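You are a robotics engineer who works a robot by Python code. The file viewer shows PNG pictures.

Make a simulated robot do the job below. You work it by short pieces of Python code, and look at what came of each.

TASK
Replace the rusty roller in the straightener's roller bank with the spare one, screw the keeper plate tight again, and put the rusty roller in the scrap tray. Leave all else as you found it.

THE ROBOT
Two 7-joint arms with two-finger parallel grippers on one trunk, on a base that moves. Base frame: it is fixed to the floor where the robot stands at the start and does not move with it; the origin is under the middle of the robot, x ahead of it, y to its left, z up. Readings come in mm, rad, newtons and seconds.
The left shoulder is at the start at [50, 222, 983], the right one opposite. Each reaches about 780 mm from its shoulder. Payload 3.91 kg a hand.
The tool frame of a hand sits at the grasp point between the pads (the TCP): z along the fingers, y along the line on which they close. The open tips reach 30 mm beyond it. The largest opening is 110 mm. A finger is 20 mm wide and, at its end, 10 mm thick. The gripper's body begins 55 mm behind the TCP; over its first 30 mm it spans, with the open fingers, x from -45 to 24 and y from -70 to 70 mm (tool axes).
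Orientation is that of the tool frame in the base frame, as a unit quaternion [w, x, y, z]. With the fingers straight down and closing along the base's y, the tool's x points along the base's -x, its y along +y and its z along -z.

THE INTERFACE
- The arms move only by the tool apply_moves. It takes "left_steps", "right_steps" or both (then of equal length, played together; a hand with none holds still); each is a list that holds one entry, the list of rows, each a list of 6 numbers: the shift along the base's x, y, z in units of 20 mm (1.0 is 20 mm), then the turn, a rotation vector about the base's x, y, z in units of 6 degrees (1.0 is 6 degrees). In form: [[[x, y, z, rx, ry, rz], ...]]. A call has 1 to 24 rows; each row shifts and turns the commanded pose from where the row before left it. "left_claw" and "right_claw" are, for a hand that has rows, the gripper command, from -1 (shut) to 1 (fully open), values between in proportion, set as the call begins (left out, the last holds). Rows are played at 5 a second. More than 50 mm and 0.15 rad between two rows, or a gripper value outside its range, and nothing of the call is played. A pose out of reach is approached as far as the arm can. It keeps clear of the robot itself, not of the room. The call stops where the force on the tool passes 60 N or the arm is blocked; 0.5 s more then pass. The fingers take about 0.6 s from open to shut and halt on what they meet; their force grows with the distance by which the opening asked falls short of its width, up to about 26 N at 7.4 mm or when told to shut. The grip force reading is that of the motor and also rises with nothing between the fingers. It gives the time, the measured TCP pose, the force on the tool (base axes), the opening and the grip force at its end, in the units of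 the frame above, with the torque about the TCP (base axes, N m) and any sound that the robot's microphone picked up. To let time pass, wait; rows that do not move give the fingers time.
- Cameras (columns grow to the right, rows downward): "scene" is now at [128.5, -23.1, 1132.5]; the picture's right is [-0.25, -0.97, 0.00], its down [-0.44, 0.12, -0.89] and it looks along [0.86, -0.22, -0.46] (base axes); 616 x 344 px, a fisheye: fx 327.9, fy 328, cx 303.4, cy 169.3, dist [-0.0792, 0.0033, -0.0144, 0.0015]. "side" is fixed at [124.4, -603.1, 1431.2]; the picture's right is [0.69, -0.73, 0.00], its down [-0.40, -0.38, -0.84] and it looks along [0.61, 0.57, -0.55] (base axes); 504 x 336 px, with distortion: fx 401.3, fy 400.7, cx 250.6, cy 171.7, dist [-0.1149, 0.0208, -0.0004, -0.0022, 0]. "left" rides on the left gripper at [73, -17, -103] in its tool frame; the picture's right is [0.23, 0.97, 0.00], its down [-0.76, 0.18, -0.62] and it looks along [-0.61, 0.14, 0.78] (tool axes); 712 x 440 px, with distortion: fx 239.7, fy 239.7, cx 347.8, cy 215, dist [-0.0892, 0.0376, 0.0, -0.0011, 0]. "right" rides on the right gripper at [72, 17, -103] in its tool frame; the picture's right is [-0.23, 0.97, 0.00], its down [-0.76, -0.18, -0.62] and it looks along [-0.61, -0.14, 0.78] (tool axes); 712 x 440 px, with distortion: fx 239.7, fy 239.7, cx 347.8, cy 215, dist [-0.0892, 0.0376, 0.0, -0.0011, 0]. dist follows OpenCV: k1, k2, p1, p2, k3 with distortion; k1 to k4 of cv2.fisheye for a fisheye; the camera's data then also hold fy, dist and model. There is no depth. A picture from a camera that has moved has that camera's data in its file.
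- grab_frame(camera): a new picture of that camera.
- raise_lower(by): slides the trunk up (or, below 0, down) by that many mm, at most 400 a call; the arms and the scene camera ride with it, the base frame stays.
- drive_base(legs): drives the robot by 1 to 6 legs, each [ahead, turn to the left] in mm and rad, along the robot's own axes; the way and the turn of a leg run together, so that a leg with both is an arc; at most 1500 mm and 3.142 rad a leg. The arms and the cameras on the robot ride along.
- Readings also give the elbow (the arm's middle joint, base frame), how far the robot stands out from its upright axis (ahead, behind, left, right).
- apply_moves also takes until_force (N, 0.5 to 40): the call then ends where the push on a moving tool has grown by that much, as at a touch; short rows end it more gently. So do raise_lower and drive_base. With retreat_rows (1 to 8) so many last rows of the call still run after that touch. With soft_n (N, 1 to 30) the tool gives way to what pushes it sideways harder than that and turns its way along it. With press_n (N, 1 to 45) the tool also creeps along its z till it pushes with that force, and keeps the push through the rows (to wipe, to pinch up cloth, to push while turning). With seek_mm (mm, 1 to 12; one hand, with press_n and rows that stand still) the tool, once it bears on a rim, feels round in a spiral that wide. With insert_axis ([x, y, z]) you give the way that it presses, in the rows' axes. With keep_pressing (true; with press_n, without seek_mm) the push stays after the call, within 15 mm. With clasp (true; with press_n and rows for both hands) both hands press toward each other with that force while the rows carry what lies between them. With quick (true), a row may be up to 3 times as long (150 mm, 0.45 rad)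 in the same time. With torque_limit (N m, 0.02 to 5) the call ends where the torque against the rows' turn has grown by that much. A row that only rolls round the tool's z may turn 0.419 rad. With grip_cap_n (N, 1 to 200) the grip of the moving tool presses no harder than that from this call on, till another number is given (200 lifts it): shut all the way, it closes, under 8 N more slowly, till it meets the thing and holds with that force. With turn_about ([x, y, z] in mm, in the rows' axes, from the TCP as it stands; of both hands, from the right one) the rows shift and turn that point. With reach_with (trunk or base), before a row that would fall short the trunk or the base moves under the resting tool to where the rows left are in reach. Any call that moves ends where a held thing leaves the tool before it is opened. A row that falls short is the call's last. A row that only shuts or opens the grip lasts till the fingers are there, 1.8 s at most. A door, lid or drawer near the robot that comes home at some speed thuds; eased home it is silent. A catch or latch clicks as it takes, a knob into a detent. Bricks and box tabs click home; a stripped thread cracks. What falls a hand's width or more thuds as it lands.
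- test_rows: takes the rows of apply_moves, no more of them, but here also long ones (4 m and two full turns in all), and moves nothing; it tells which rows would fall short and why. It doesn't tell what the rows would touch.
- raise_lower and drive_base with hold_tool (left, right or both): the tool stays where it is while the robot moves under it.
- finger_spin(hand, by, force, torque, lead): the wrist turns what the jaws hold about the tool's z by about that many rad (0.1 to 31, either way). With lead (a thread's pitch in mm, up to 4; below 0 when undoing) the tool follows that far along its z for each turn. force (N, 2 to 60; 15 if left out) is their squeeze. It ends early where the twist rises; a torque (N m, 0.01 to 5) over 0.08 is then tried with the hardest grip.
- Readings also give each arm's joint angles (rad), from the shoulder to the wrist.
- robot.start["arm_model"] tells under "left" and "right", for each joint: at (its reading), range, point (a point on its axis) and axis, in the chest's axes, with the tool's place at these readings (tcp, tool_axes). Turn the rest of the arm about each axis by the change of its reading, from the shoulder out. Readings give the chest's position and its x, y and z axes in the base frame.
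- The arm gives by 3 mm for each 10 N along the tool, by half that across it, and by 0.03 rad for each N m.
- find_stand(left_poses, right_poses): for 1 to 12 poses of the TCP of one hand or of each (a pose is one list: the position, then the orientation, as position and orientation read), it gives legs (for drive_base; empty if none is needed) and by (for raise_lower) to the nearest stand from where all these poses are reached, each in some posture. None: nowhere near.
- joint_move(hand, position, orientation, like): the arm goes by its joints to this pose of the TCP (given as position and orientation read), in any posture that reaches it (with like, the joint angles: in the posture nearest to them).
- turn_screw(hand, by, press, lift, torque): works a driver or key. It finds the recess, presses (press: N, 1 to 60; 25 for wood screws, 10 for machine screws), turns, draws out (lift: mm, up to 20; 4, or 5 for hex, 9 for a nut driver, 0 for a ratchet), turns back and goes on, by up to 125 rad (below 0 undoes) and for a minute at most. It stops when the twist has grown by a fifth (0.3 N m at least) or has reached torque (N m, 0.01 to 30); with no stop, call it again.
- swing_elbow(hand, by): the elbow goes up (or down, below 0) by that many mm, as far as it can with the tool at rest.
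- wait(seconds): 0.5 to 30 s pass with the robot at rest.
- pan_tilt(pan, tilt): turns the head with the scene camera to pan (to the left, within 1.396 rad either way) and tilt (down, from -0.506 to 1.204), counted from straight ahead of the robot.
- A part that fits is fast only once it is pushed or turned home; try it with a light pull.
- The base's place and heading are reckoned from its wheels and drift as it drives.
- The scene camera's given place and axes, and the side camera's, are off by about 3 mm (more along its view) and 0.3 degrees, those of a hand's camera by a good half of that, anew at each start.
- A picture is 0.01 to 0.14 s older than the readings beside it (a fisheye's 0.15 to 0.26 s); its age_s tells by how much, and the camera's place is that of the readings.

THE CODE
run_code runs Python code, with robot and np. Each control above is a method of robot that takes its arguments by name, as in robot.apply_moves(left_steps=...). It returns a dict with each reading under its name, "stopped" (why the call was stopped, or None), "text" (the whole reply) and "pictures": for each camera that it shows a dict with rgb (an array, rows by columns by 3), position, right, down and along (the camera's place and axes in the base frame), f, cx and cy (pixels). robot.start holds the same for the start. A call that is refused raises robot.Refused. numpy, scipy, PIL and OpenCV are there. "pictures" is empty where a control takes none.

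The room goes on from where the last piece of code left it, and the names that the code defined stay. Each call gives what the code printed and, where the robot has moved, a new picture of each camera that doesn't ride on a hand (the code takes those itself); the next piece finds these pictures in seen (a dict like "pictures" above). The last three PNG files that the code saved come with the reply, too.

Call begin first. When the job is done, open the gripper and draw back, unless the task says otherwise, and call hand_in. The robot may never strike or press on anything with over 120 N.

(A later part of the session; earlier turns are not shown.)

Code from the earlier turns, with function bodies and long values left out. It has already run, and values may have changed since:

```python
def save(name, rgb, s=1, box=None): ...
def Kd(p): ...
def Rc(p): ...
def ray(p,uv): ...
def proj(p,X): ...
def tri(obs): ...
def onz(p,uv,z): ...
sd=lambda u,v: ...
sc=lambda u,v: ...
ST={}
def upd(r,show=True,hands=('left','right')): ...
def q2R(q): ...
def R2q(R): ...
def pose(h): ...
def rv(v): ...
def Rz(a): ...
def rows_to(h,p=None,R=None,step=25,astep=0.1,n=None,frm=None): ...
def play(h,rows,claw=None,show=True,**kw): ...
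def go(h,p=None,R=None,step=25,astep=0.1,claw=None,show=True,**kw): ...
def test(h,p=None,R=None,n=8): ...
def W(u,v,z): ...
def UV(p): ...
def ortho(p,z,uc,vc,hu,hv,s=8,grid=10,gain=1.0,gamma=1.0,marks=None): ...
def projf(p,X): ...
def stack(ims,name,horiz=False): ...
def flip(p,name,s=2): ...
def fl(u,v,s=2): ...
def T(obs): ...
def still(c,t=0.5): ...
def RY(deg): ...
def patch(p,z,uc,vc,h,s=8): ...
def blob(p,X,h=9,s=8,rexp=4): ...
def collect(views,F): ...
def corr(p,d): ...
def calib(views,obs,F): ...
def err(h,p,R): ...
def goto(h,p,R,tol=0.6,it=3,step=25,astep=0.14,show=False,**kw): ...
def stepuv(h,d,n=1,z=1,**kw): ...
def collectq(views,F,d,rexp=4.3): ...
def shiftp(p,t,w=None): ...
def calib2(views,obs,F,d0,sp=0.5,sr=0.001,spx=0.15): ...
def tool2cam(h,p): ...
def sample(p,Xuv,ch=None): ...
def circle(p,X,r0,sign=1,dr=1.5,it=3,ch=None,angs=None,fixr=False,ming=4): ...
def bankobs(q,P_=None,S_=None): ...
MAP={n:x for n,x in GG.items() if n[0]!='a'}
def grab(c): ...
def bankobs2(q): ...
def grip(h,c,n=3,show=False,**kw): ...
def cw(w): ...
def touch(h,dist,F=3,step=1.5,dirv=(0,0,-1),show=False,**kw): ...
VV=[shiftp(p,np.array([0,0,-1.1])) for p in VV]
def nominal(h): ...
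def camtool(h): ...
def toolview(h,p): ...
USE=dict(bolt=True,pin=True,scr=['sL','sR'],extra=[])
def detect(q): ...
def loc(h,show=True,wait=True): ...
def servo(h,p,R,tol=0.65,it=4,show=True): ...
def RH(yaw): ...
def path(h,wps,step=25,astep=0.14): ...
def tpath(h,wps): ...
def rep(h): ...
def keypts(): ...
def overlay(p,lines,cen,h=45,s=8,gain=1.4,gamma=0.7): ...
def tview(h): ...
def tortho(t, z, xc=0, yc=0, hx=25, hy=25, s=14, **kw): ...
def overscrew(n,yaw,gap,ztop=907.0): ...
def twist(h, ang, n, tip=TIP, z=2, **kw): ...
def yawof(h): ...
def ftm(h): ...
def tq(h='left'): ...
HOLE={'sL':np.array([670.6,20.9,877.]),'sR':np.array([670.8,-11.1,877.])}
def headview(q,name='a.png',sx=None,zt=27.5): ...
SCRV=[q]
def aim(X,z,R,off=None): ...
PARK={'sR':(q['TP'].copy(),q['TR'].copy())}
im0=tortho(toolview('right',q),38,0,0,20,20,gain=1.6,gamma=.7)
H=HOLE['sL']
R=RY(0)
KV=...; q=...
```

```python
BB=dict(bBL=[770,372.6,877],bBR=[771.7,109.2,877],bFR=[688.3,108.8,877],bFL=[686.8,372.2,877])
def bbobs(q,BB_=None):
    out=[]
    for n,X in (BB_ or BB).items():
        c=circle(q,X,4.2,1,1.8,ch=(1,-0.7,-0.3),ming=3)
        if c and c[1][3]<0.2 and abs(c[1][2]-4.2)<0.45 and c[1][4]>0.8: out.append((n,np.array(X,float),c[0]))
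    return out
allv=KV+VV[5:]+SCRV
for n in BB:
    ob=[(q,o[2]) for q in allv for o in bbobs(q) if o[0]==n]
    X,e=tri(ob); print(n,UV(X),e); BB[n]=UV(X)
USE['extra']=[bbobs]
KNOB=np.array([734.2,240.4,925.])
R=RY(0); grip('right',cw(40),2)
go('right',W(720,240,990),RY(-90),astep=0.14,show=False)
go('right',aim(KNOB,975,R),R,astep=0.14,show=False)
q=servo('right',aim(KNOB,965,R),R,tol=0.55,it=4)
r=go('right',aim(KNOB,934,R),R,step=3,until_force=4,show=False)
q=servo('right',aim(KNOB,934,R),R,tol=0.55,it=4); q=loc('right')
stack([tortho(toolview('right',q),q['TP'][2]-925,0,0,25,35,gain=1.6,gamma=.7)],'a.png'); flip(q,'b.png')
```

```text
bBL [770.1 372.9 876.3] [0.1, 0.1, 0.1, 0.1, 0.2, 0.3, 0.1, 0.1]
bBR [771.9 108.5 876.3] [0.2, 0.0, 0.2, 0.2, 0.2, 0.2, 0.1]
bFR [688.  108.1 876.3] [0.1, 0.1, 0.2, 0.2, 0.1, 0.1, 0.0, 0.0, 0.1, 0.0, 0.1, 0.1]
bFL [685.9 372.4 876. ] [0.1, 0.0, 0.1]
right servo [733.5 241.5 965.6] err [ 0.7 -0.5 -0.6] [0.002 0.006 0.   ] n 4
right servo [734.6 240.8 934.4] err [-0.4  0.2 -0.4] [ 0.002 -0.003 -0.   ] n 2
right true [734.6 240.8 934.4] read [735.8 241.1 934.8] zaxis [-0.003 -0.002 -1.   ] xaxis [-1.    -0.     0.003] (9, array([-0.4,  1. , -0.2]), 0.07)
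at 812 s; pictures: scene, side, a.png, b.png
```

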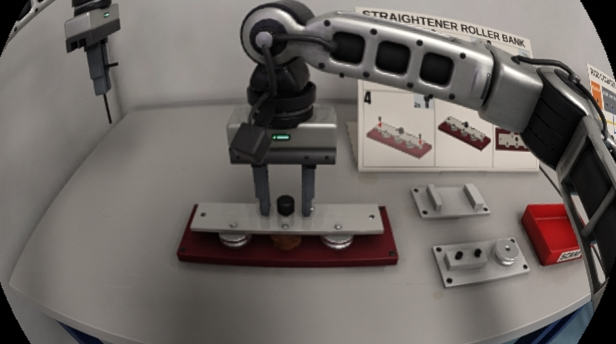

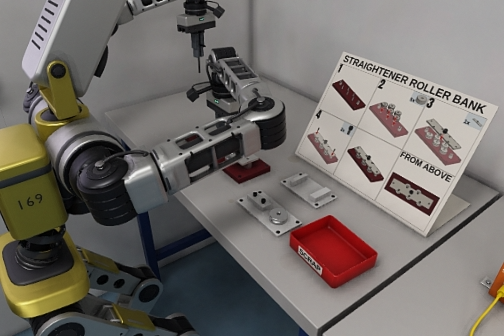

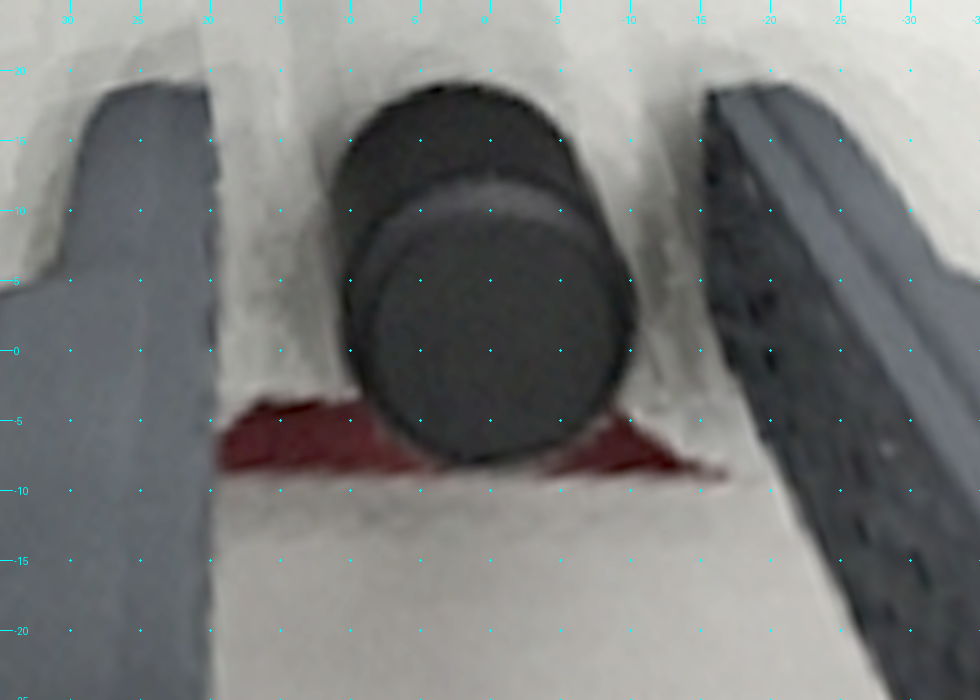

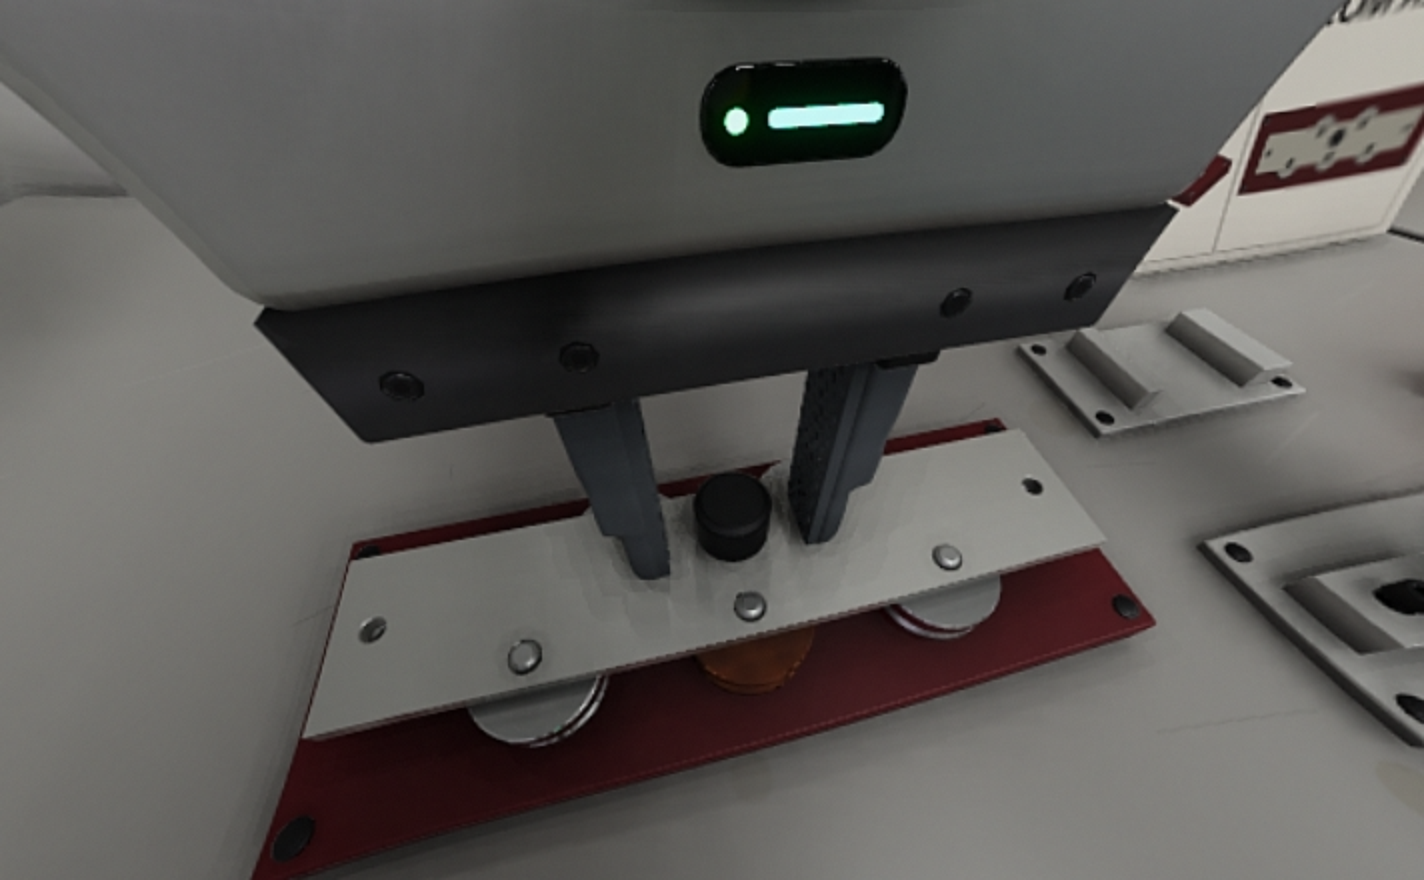

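```python
grip('right',cw(26),2); r=grip('right',-1,5,show=True)
q=loc('right'); PLQ0=q
for k in range(4):
    r=touch('right',3,F=10,step=1.0,dirv=(0,0,1)); rep('right'); print(r['right_ft_torque'])
    if r['stopped']: break
USE.update(pin=False)
q=loc('right'); flip(q,'a.png')
```

```text
r p [767.2, 104.7, 934.9] q [0.001, 0.09, 0.996, 0.003] F [0.0, 1.1, -0.6] T [0.03, 0.01, -0.02] w 20.8 g 26.0
   {'time_s': 814.1, "right joints allow a turn about the tool's z of": [5.411, -1.047]}
right true [734.5 240.9 934.4] read [735.8 241.1 934.9] zaxis [ 0.002  0.003 -1.   ] xaxis [-1.    -0.001 -0.002] (10, array([-1.1,  0.7,  0.5]), 0.08)
right [736.  239.6 937.6] elbow [ 649.5  -33.8 1092.1] [1.738, 0.171, -1.506, 1.473, -1.417, 1.674, -1.808] w 20.8 F [0.8, -0.4, -0.8] chest [ 303.   212.7 1042.2]
[0.0, -0.02, -0.03]
right [736.3 239.9 940.7] elbow [ 650.8  -30.5 1092.3] [1.744, 0.169, -1.501, 1.47, -1.412, 1.681, -1.806] w 20.8 F [-0.2, 0.5, -2.4] chest [ 303.   212.7 1042.2]
[-0.01, -0.01, -0.03]
right [736.1 240.5 942.6] elbow [ 649.3  -34.6 1095.4] [1.749, 0.171, -1.497, 1.47, -1.407, 1.684, -1.81] w 20.8 F [-0.8, 0.6, -1.3] chest [ 303.   212.6 1042.2]
[-0.03, -0.02, 0.01]
right [735.6 241.4 947. ] elbow [ 648.   -34.6 1098.2] [1.754, 0.169, -1.494, 1.463, -1.401, 1.691, -1.812] w 20.8 F [0.6, 1.2, -1.9] chest [ 303.   212.7 1042.2]
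[0.01, 0.0, -0.01]
right true [734.5 240.8 946.6] read [735.6 241.4 946.8] zaxis [ 0.002  0.002 -1.   ] xaxis [-1.    -0.001 -0.002] (7, array([0.1, 1.9, 0.6]), 0.05)
at 819 s; pictures: scene, side, a.png
```

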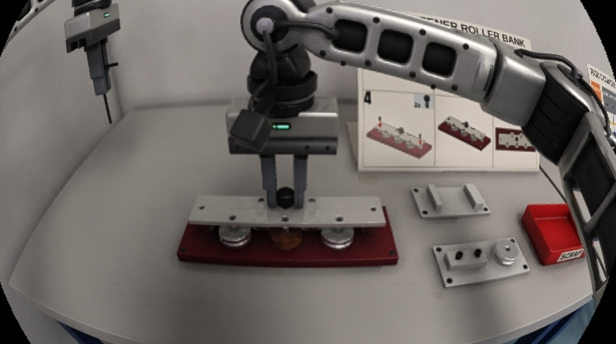

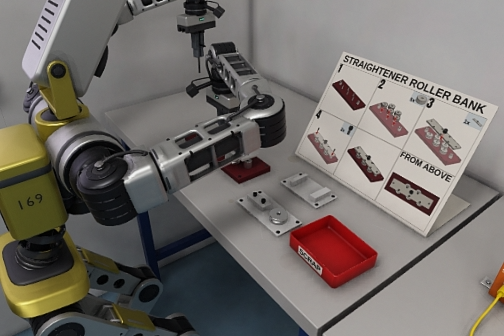

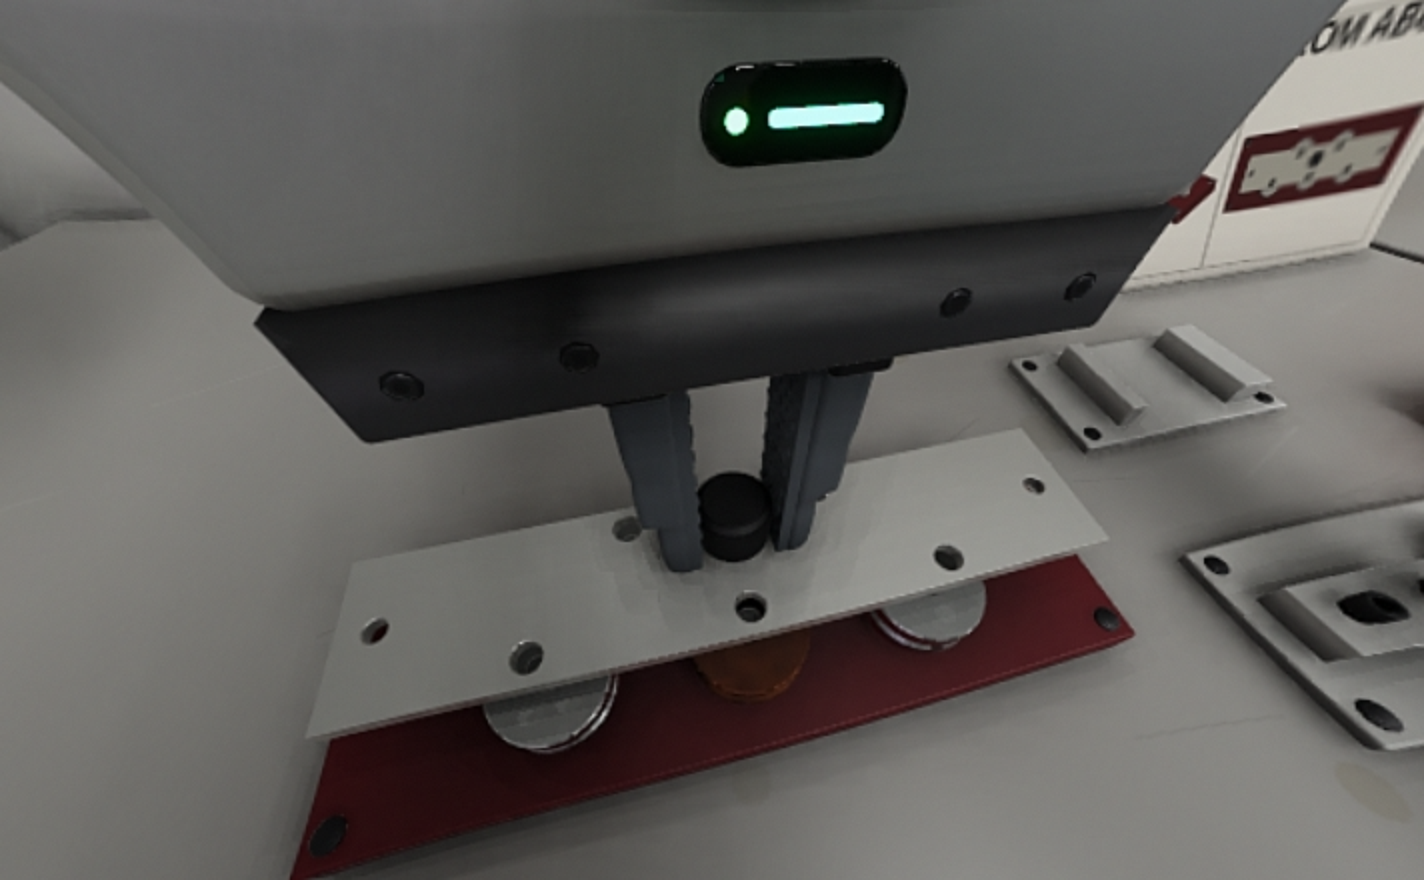

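```python
PLQ1=q
stepuv('right',[0,0,20],n=3)
go('right',W(625,240,966),RY(0),step=15,show=False); rep('right')
go('right',W(625,240,910),RY(0),step=6,until_force=4,show=False)
r=touch('right',18,F=3,step=1.0); rep('right')
q=loc('right'); PLDOWN=q
if r['stopped'] and q['TP'][2]<903:
    grip('right',cw(40),3); stepuv('right',[0,0,30],n=5); stepuv('right',[0,0,50],n=3)
    RV=[]
    for (u,v,z,yw) in [(750,240,975,0),(712,220,965,-90),(680,240,975,-180)]:
        go('right',W(u,v,z),RY(yw),astep=0.14,show=False); RV.append(loc('right'))
    stack([ortho(q,890,729,240,50,130,5,gain=1.3,gamma=.8) for q in RV],'a.png'); save('b.png',RV[2]['rgb'],2)
```

```text
right [625.  241.  967.9] elbow [ 641.9  -44.3 1120.6] [1.829, 0.206, -1.433, 1.848, -1.271, 1.686, -1.445] w 20.8 F [0.7, 0.0, -2.3] chest [ 301.2  213.5 1041.5]
STOPPED stopped in row 12 (right hand): the force on the tool changed by as much as was asked; the commanded pose now lies on the row's line, as far along as the tool got
right [624.7 238.2 900.8] elbow [ 648.9  -50.5 1084.7] [1.714, 0.225, -1.539, 1.927, -1.424, 1.58, -1.415] w 20.8 F [-0.1, 0.7, -1.8] chest [ 301.2  213.6 1041.5]
right true [624.1 238.9 899.6] read [624.8 238.4 901. ] zaxis [ 0.005  0.002 -1.   ] xaxis [-1.     0.    -0.005] (2, array([ 0.7, -0.3, -0.6]), 0.07)
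right true [747.5 239.3 975.7] read [748.7 239.5 976.4] zaxis [-0.003  0.002 -1.   ] xaxis [-1.     0.001  0.003] (8, array([ 0.2, -0.2,  0.2]), 0.05)
right true [711.4 221.3 965.3] read [712.2 222.1 964.9] zaxis [ 0.002  0.003 -1.   ] xaxis [-0.002  1.     0.003] (1, array([ 0.5,  0.2, -0.3]), 0.03)
right true [679.  238.7 974.9] read [680.1 240.6 974.9] zaxis [-0.005 -0.002 -1.   ] xaxis [ 1.    -0.001 -0.005] (4, array([-0.7, -0.2, -0.5]), 0.03)
at 840 s; pictures: scene, side, a.png, b.png
```

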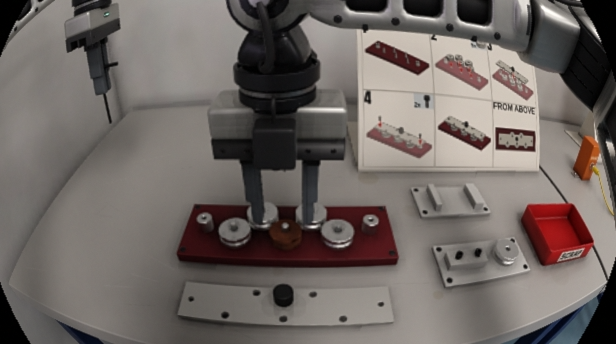

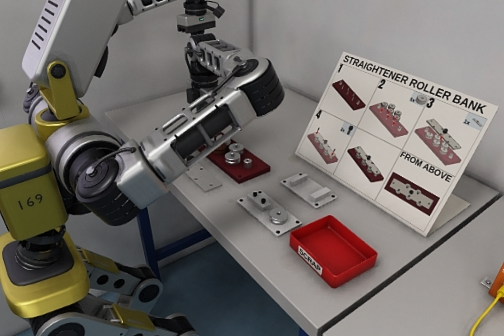

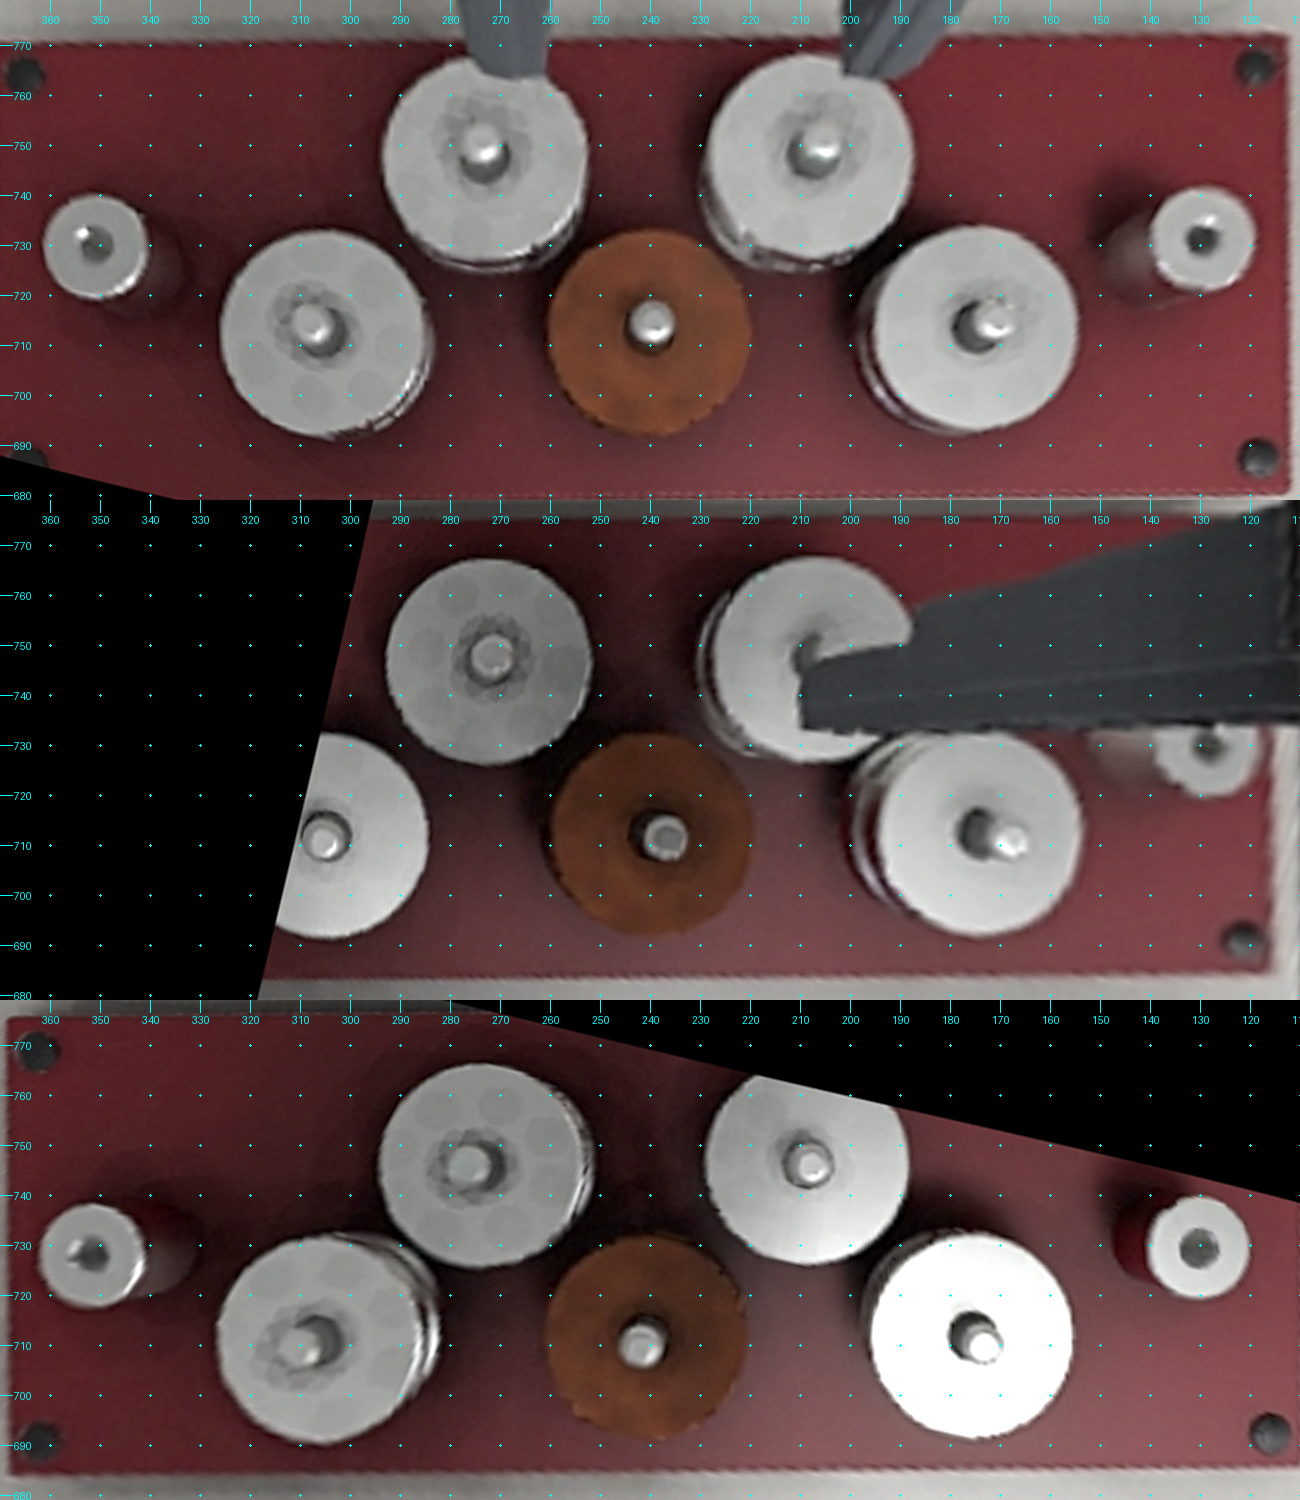

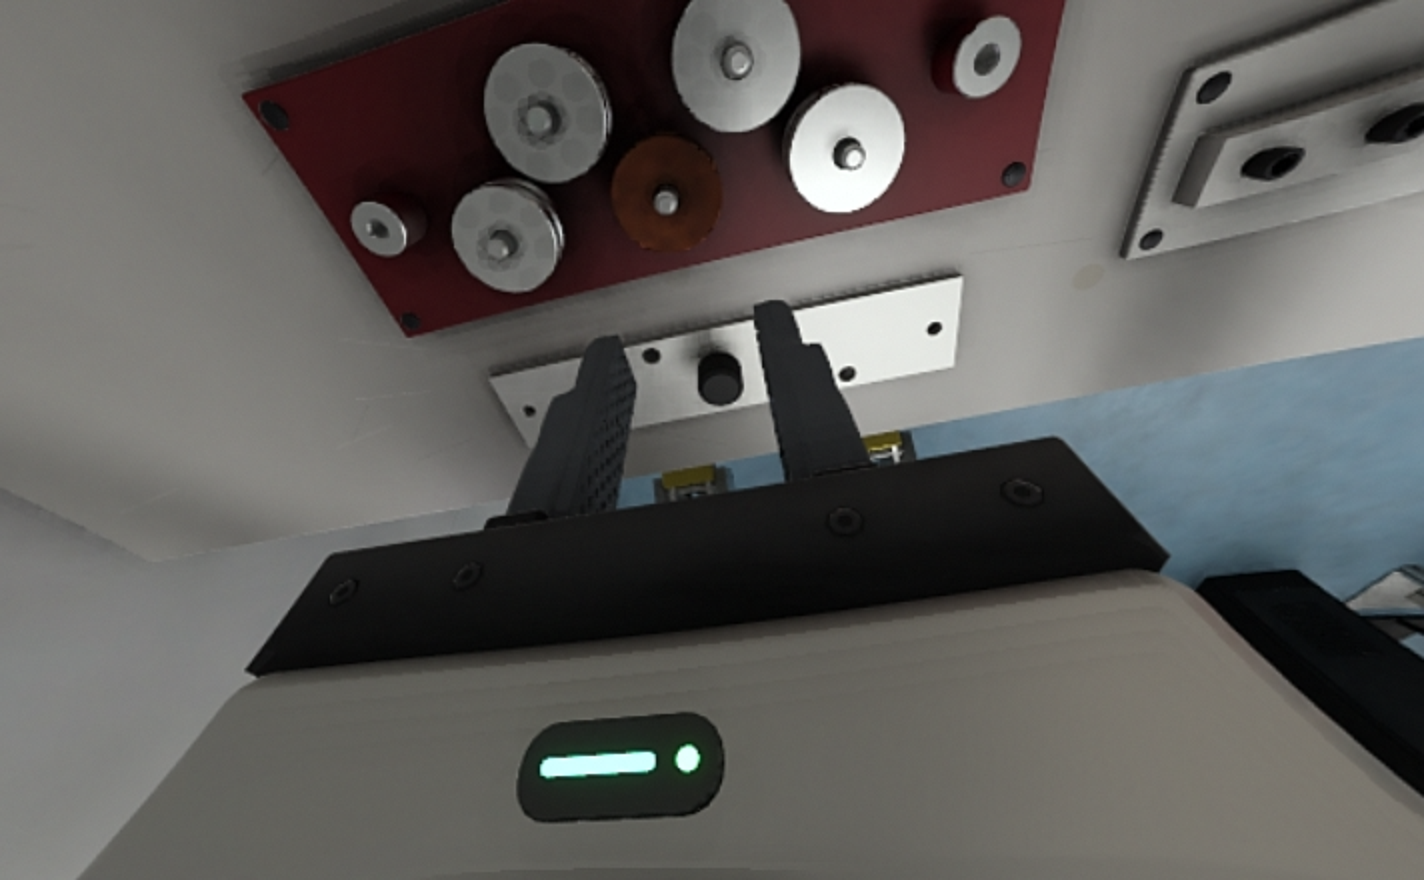

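```python
PINM=MAP['pFM'].copy()
R=RY(0); grip('right',cw(49),2)
go('right',W(700,240,975),RY(-90),astep=0.14,show=False)
GOFF=np.array([-1.5,-0.6,0])   # roller axis in the tool frame
go('right',aim(PINM,965,R,GOFF),R,astep=0.14,show=False)
go('right',aim(PINM,940,R,GOFF),R,step=8,show=False)
q=servo('right',aim(PINM,940,R,GOFF),R,tol=0.6,it=4)
r=go('right',aim(PINM,912,R,GOFF),R,step=2,until_force=3,show=False); 
if not r['stopped']:
    r=touch('right',10,F=2,step=1.0); rep('right'); q=loc('right')
    stepuv('right',[0,0,1.5],z=2)
q=loc('right')
stack([tortho(toolview('right',q),q['TP'][2]-892,0,0,35,50,s=10,gain=1.3,gamma=.8)],'a.png'); flip(q,'b.png')
```

```text
right servo [710.7 241.2 940.4] err [-0.2 -0.3 -0.4] [-0.004  0.003 -0.005] n 1
STOPPED stopped in row 8 (right hand): the force on the tool changed by as much as was asked; the commanded pose now lies on the row's line, as far along as the tool got
right [710.8 239.3 905.7] elbow [ 652.9  -41.2 1074.4] [1.686, 0.199, -1.522, 1.606, -1.457, 1.641, -1.712] w 48.5 F [0.0, -0.3, 0.9] chest [ 301.8  212.7 1039.6]
right true [709.  240.5 905.9] read [710.2 241.7 906.8] zaxis [ 0.002 -0.005 -1.   ] xaxis [-1.    -0.005 -0.002] (6, array([-1.5,  0.2,  0.1]), 0.09)
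right true [709.  240.4 907. ] read [710.7 240.6 907.8] zaxis [ 0.003 -0.005 -1.   ] xaxis [-1.    -0.005 -0.003] (7, array([-0.1,  0.9,  0.4]), 0.08)
at 856 s; pictures: scene, side, a.png, b.png
```

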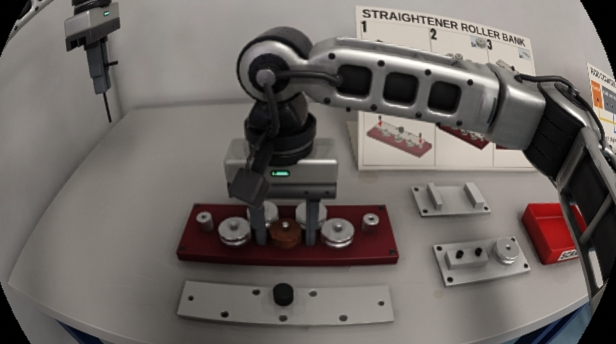

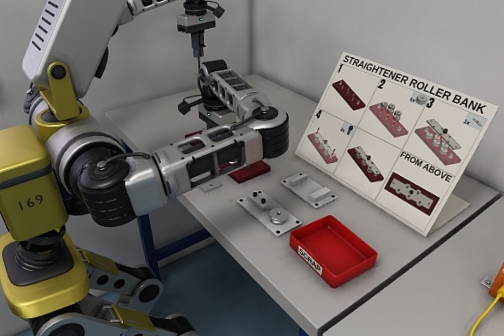

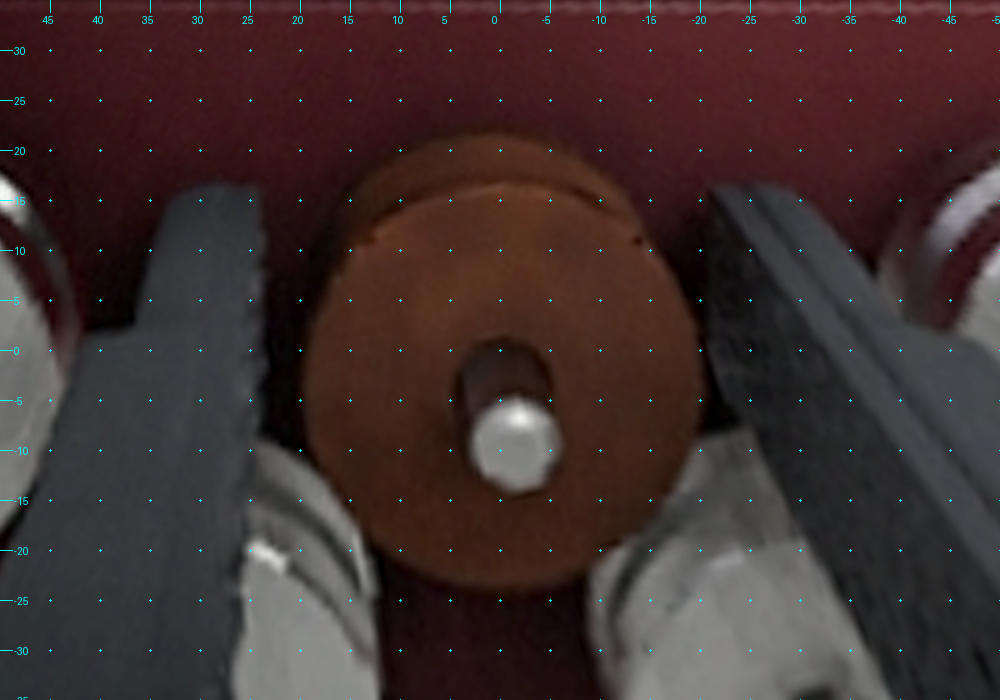

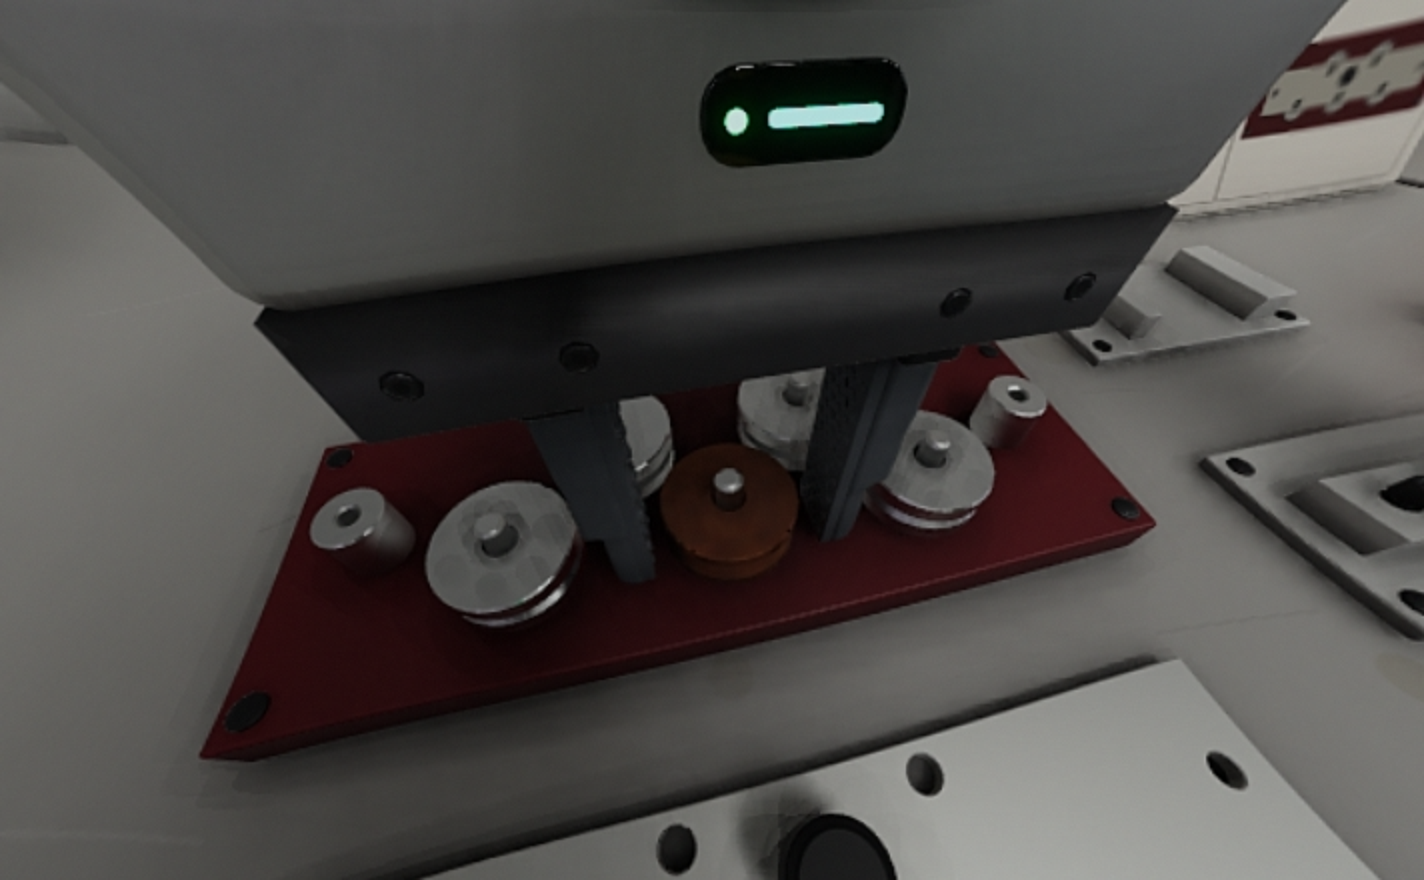

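```python
stepuv('right',[1.5,0,0],z=2)
r=grip('right',-1,5,show=True); q=loc('right'); RQ0=q
for k in range(6):
    r=touch('right',5,F=10,step=1.25,dirv=(0,0,1)); print(UV(pose('right')[0]),r['right_ft_force'],r['right_ft_torque'],r['right_width'])
    if r['stopped']: break
q=loc('right'); flip(q,'a.png')
```

```text
r p [744.6, 108.4, 906.6] q [0.001, 0.088, 0.996, -0.002] F [0.3, -0.2, 0.0] T [0.01, 0.02, 0.03] w 38.9 g 26.1
   {'time_s': 858.4, "right joints allow a turn about the tool's z of": [5.411, -1.222]}
right true [711.8 240.7 907.2] read [712.9 240.7 906.6] zaxis [ 0.002 -0.005 -1.   ] xaxis [-1.    -0.003 -0.002] (5, array([-0.2,  0.5, -1.2]), 0.09)
[713.  241.6 911.1] [2.7, 0.1, -1.2] [0.02, -0.04, -0.01] 38.9
[713.  240.3 916.3] [3.3, 1.1, -2.5] [0.0, -0.04, 0.02] 38.9
[713.  241.6 922.3] [3.4, 0.7, -2.4] [-0.02, -0.07, 0.01] 38.9
[712.4 241.5 927.6] [3.8, 3.6, -3.0] [0.02, -0.1, -0.01] 38.9
[712.5 239.1 932. ] [0.3, -0.4, -1.0] [0.0, 0.0, 0.01] 38.9
[712.7 240.6 936.5] [0.2, -0.6, -1.5] [-0.04, 0.01, -0.02] 38.9
right true [710.8 240.1 936.3] read [712.7 240.7 936.5] zaxis [ 0.003 -0.005 -1.   ] xaxis [-1.    -0.004 -0.003] (8, array([ 0.7, -0.1, -0.2]), 0.09)
at 867 s; pictures: scene, side, a.png
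```

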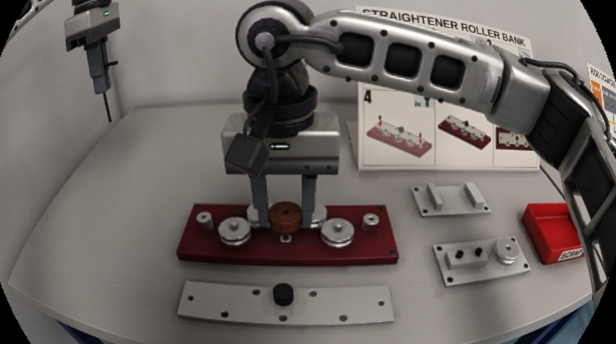

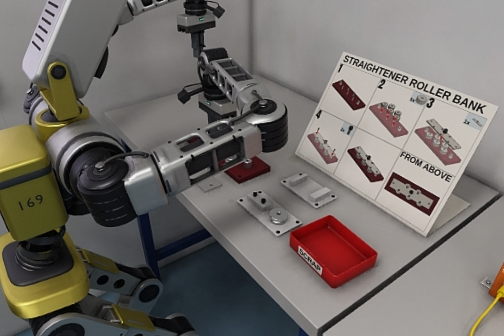

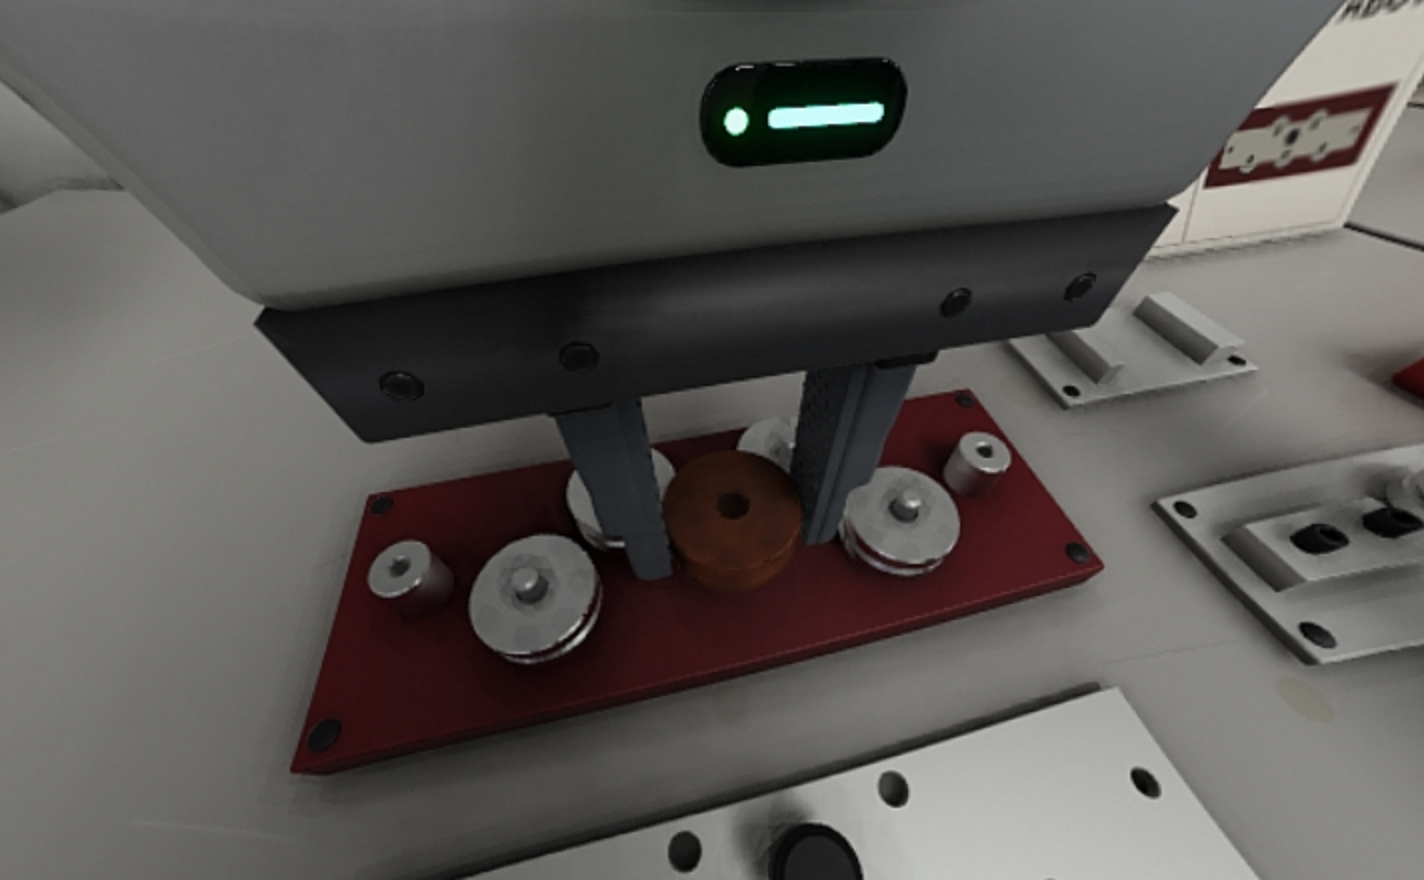

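```python
stepuv('right',[0,0,35],n=3)
go('right',W(608,55,970),RY(0),show=False); rep('right')
go('right',W(608,55,903),RY(0),step=6,until_force=4,show=False)
r=touch('right',18,F=2.5,step=1.0); rep('right'); q=loc('right'); RUSTY=q
if r['stopped'] and q['TP'][2]<896:
    grip('right',cw(52),3); stepuv('right',[0,0,25],n=5); stepuv('right',[0,0,50],n=3)
    SV=[]
    for (u,v,z,yw) in [(700,-65,955,0),(671,-75,950,-90),(640,-65,955,-180)]:
        go('right',W(u,v,z),RY(yw),astep=0.14,show=False); SV.append(loc('right'))
    stack([ortho(q,881,671,-65,28,28,9,grid=5) for q in SV],'a.png',True)
```

```text
right [608.3  55.2 970.8] elbow [ 560.9 -219.7 1086.9] [1.775, 0.876, -1.306, 2.26, -1.194, 1.801, -1.672] w 38.9 F [0.3, -0.5, -0.9] chest [ 302.   212.8 1040.2]
STOPPED stopped in row 16 (right hand): the force on the tool changed by as much as was asked; the commanded pose now lies on the row's line, as far along as the tool got
right [607.7  54.9 890.9] elbow [ 558.  -229.2 1051.7] [1.602, 0.915, -1.44, 2.351, -1.447, 1.667, -1.674] w 38.9 F [-1.0, -0.4, -0.4] chest [ 302.6  213.1 1041. ]
right true [607.6  54.9 890.1] read [607.7  54.9 890.9] zaxis [ 0.     0.002 -1.   ] xaxis [-1.     0.004 -0.   ] (2, array([ 0. ,  0.7, -0.7]), 0.03)
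right true [697.7 -67.6 953.4] read [699.5 -67.  953.5] zaxis [-0.001 -0.006 -1.   ] xaxis [-1.    -0.004  0.001] (8, array([-0.2, -0. , -1.1]), 0.08)
right true [669.5 -74.8 950.8] read [669.8 -73.7 951. ] zaxis [-0.004 -0.006 -1.   ] xaxis [ 0.002  1.    -0.006] (2, array([ 0. , -0.4, -0.8]), 0.1)
right true [639.9 -66.  954.8] read [640.  -64.6 955.1] zaxis [ 0.004 -0.004 -1.   ] xaxis [1.    0.001 0.004] (5, array([ 1.4, -0.8,  0.3]), 0.07)
at 890 s; pictures: scene, side, a.png
```

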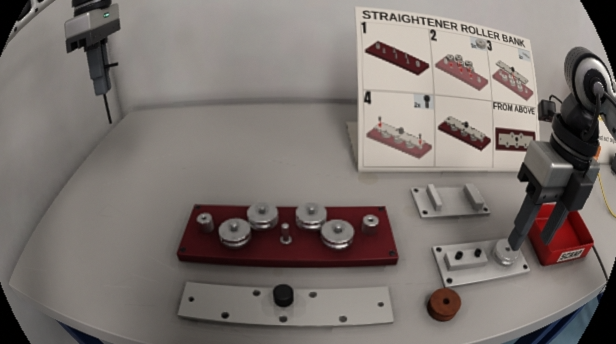

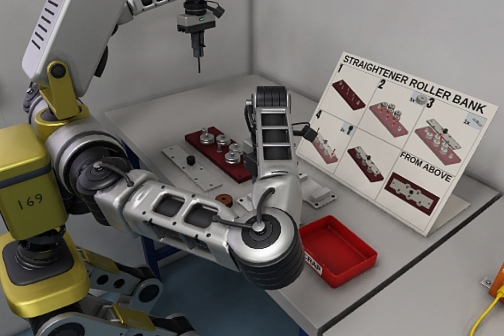

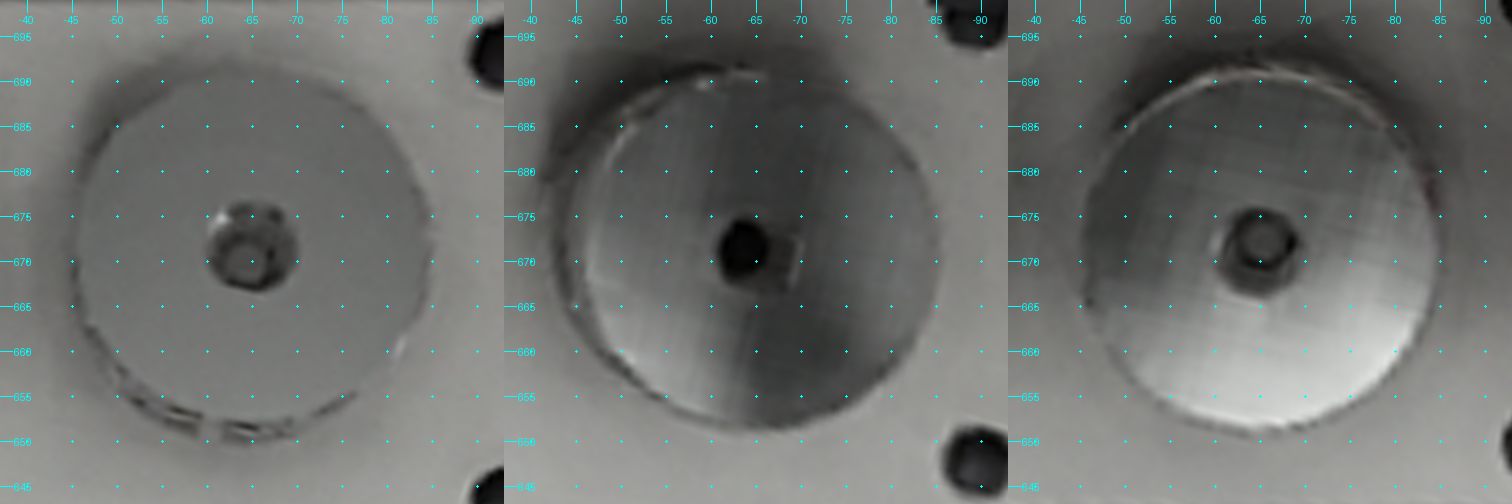

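```python
SP=np.array([671.3,-65.0,882]); R=RY(0); grip('right',cw(48),2)
go('right',W(660,-65,960),RY(-90),astep=0.14,show=False)
GOFF=np.array([-1.0,-0.6,0])
go('right',aim(SP,955,R,GOFF),R,astep=0.14,show=False)
go('right',aim(SP,925,R,GOFF),R,step=8,show=False)
q=servo('right',aim(SP,925,R,GOFF),R,tol=0.6,it=4)
r=go('right',aim(SP,902,R,GOFF),R,step=2,until_force=3,show=False)
if not r['stopped']:
    r=touch('right',10,F=2,step=1.0); q=loc('right')
    q=servo('right',aim(SP,q['TP'][2]+2,R,GOFF),R,tol=0.6,it=4)
q=loc('right')
stack([tortho(toolview('right',q),q['TP'][2]-882,0,0,35,50,s=10,gain=1.3,gamma=.8)],'a.png')
```

```text
right servo [670.5 -63.9 924.7] err [-0.2 -0.5  0.3] [-0.002  0.004 -0.006] n 3
STOPPED stopped in row 9 (right hand): the force on the tool changed by as much as was asked; the commanded pose now lies on the row's line, as far along as the tool got
right true [669.4 -64.4 895.8] read [671.3 -64.4 896.7] zaxis [-0.003 -0.009 -1.   ] xaxis [-1.     0.003  0.003] (4, array([0.4, 0.7, 0.5]), 0.08)
right servo [670.5 -64.7 897.9] err [-0.2  0.3 -0. ] [-0.001 -0.005  0.003] n 1
right true [670.5 -64.7 897.9] read [670.9 -64.2 898.3] zaxis [-0.005  0.002 -1.   ] xaxis [-1.     0.003  0.005] (4, array([ 0.1, -2. , -0.4]), 0.09)
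at 908 s; pictures: scene, side, a.png
```

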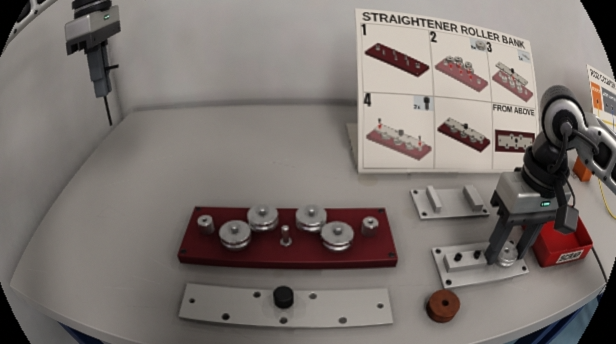

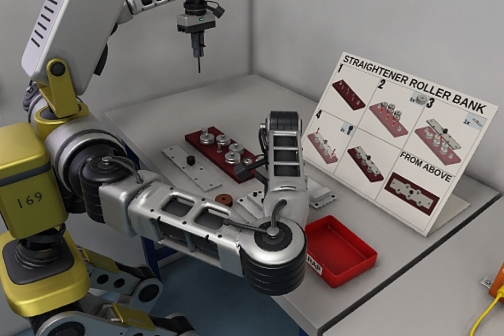

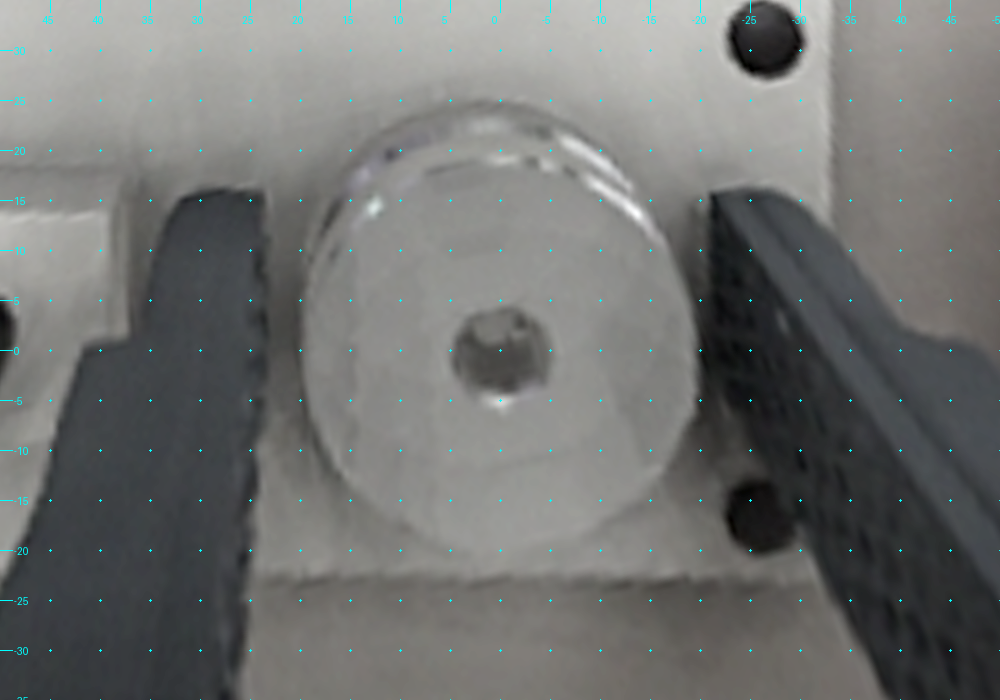

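```python
r=grip('right',-1,5,show=True); q=loc('right'); SQ0=q
for k in range(3):
    r=touch('right',6,F=10,step=1.5,dirv=(0,0,1)); print(UV(pose('right')[0]),r['right_ft_force'],r['right_width'])
    if r['stopped']: break
if not r['stopped']:
    stepuv('right',[0,0,50],n=4)
    go('right',W(705,240,968),RY(0),show=False)
    q=loc('right'); t=toolview('right',q)
    stack([tortho(t,16,0,0,28,28,s=12,gain=1.3,gamma=.8),ortho(q,902,712,240,28,28,12,grid=5,marks=[(PINM[0],PINM[1],4)])],'a.png',True)
```

```text
r p [648.4, -183.9, 898.2] q [-0.002, 0.091, 0.996, 0.001] F [1.1, 0.1, -0.4] T [-0.01, 0.05, 0.02] w 38.7 g 25.6
   {'time_s': 909.6, "right joints allow a turn about the tool's z of": [5.236, -0.698]}
right true [670.6 -64.6 897.8] read [670.9 -64.2 898.2] zaxis [-0.005  0.002 -1.   ] xaxis [-1.     0.003  0.005] (5, array([ 0.1, -2.1, -0.5]), 0.08)
[669.8 -64.9 903. ] [0.4, 0.3, -0.3] 38.7
[672.9 -64.1 910.3] [-0.3, 0.2, -1.8] 38.7
[671.7 -64.1 915.6] [0.6, 0.1, -0.5] 38.7
right true [703.9 240.1 967.2] read [705.1 240.8 966.6] zaxis [ 0.002  0.    -1.   ] xaxis [-1.     0.002 -0.002] (9, array([-0.5, -0.7,  1.7]), 0.09)
at 918 s; pictures: scene, side, a.png
```

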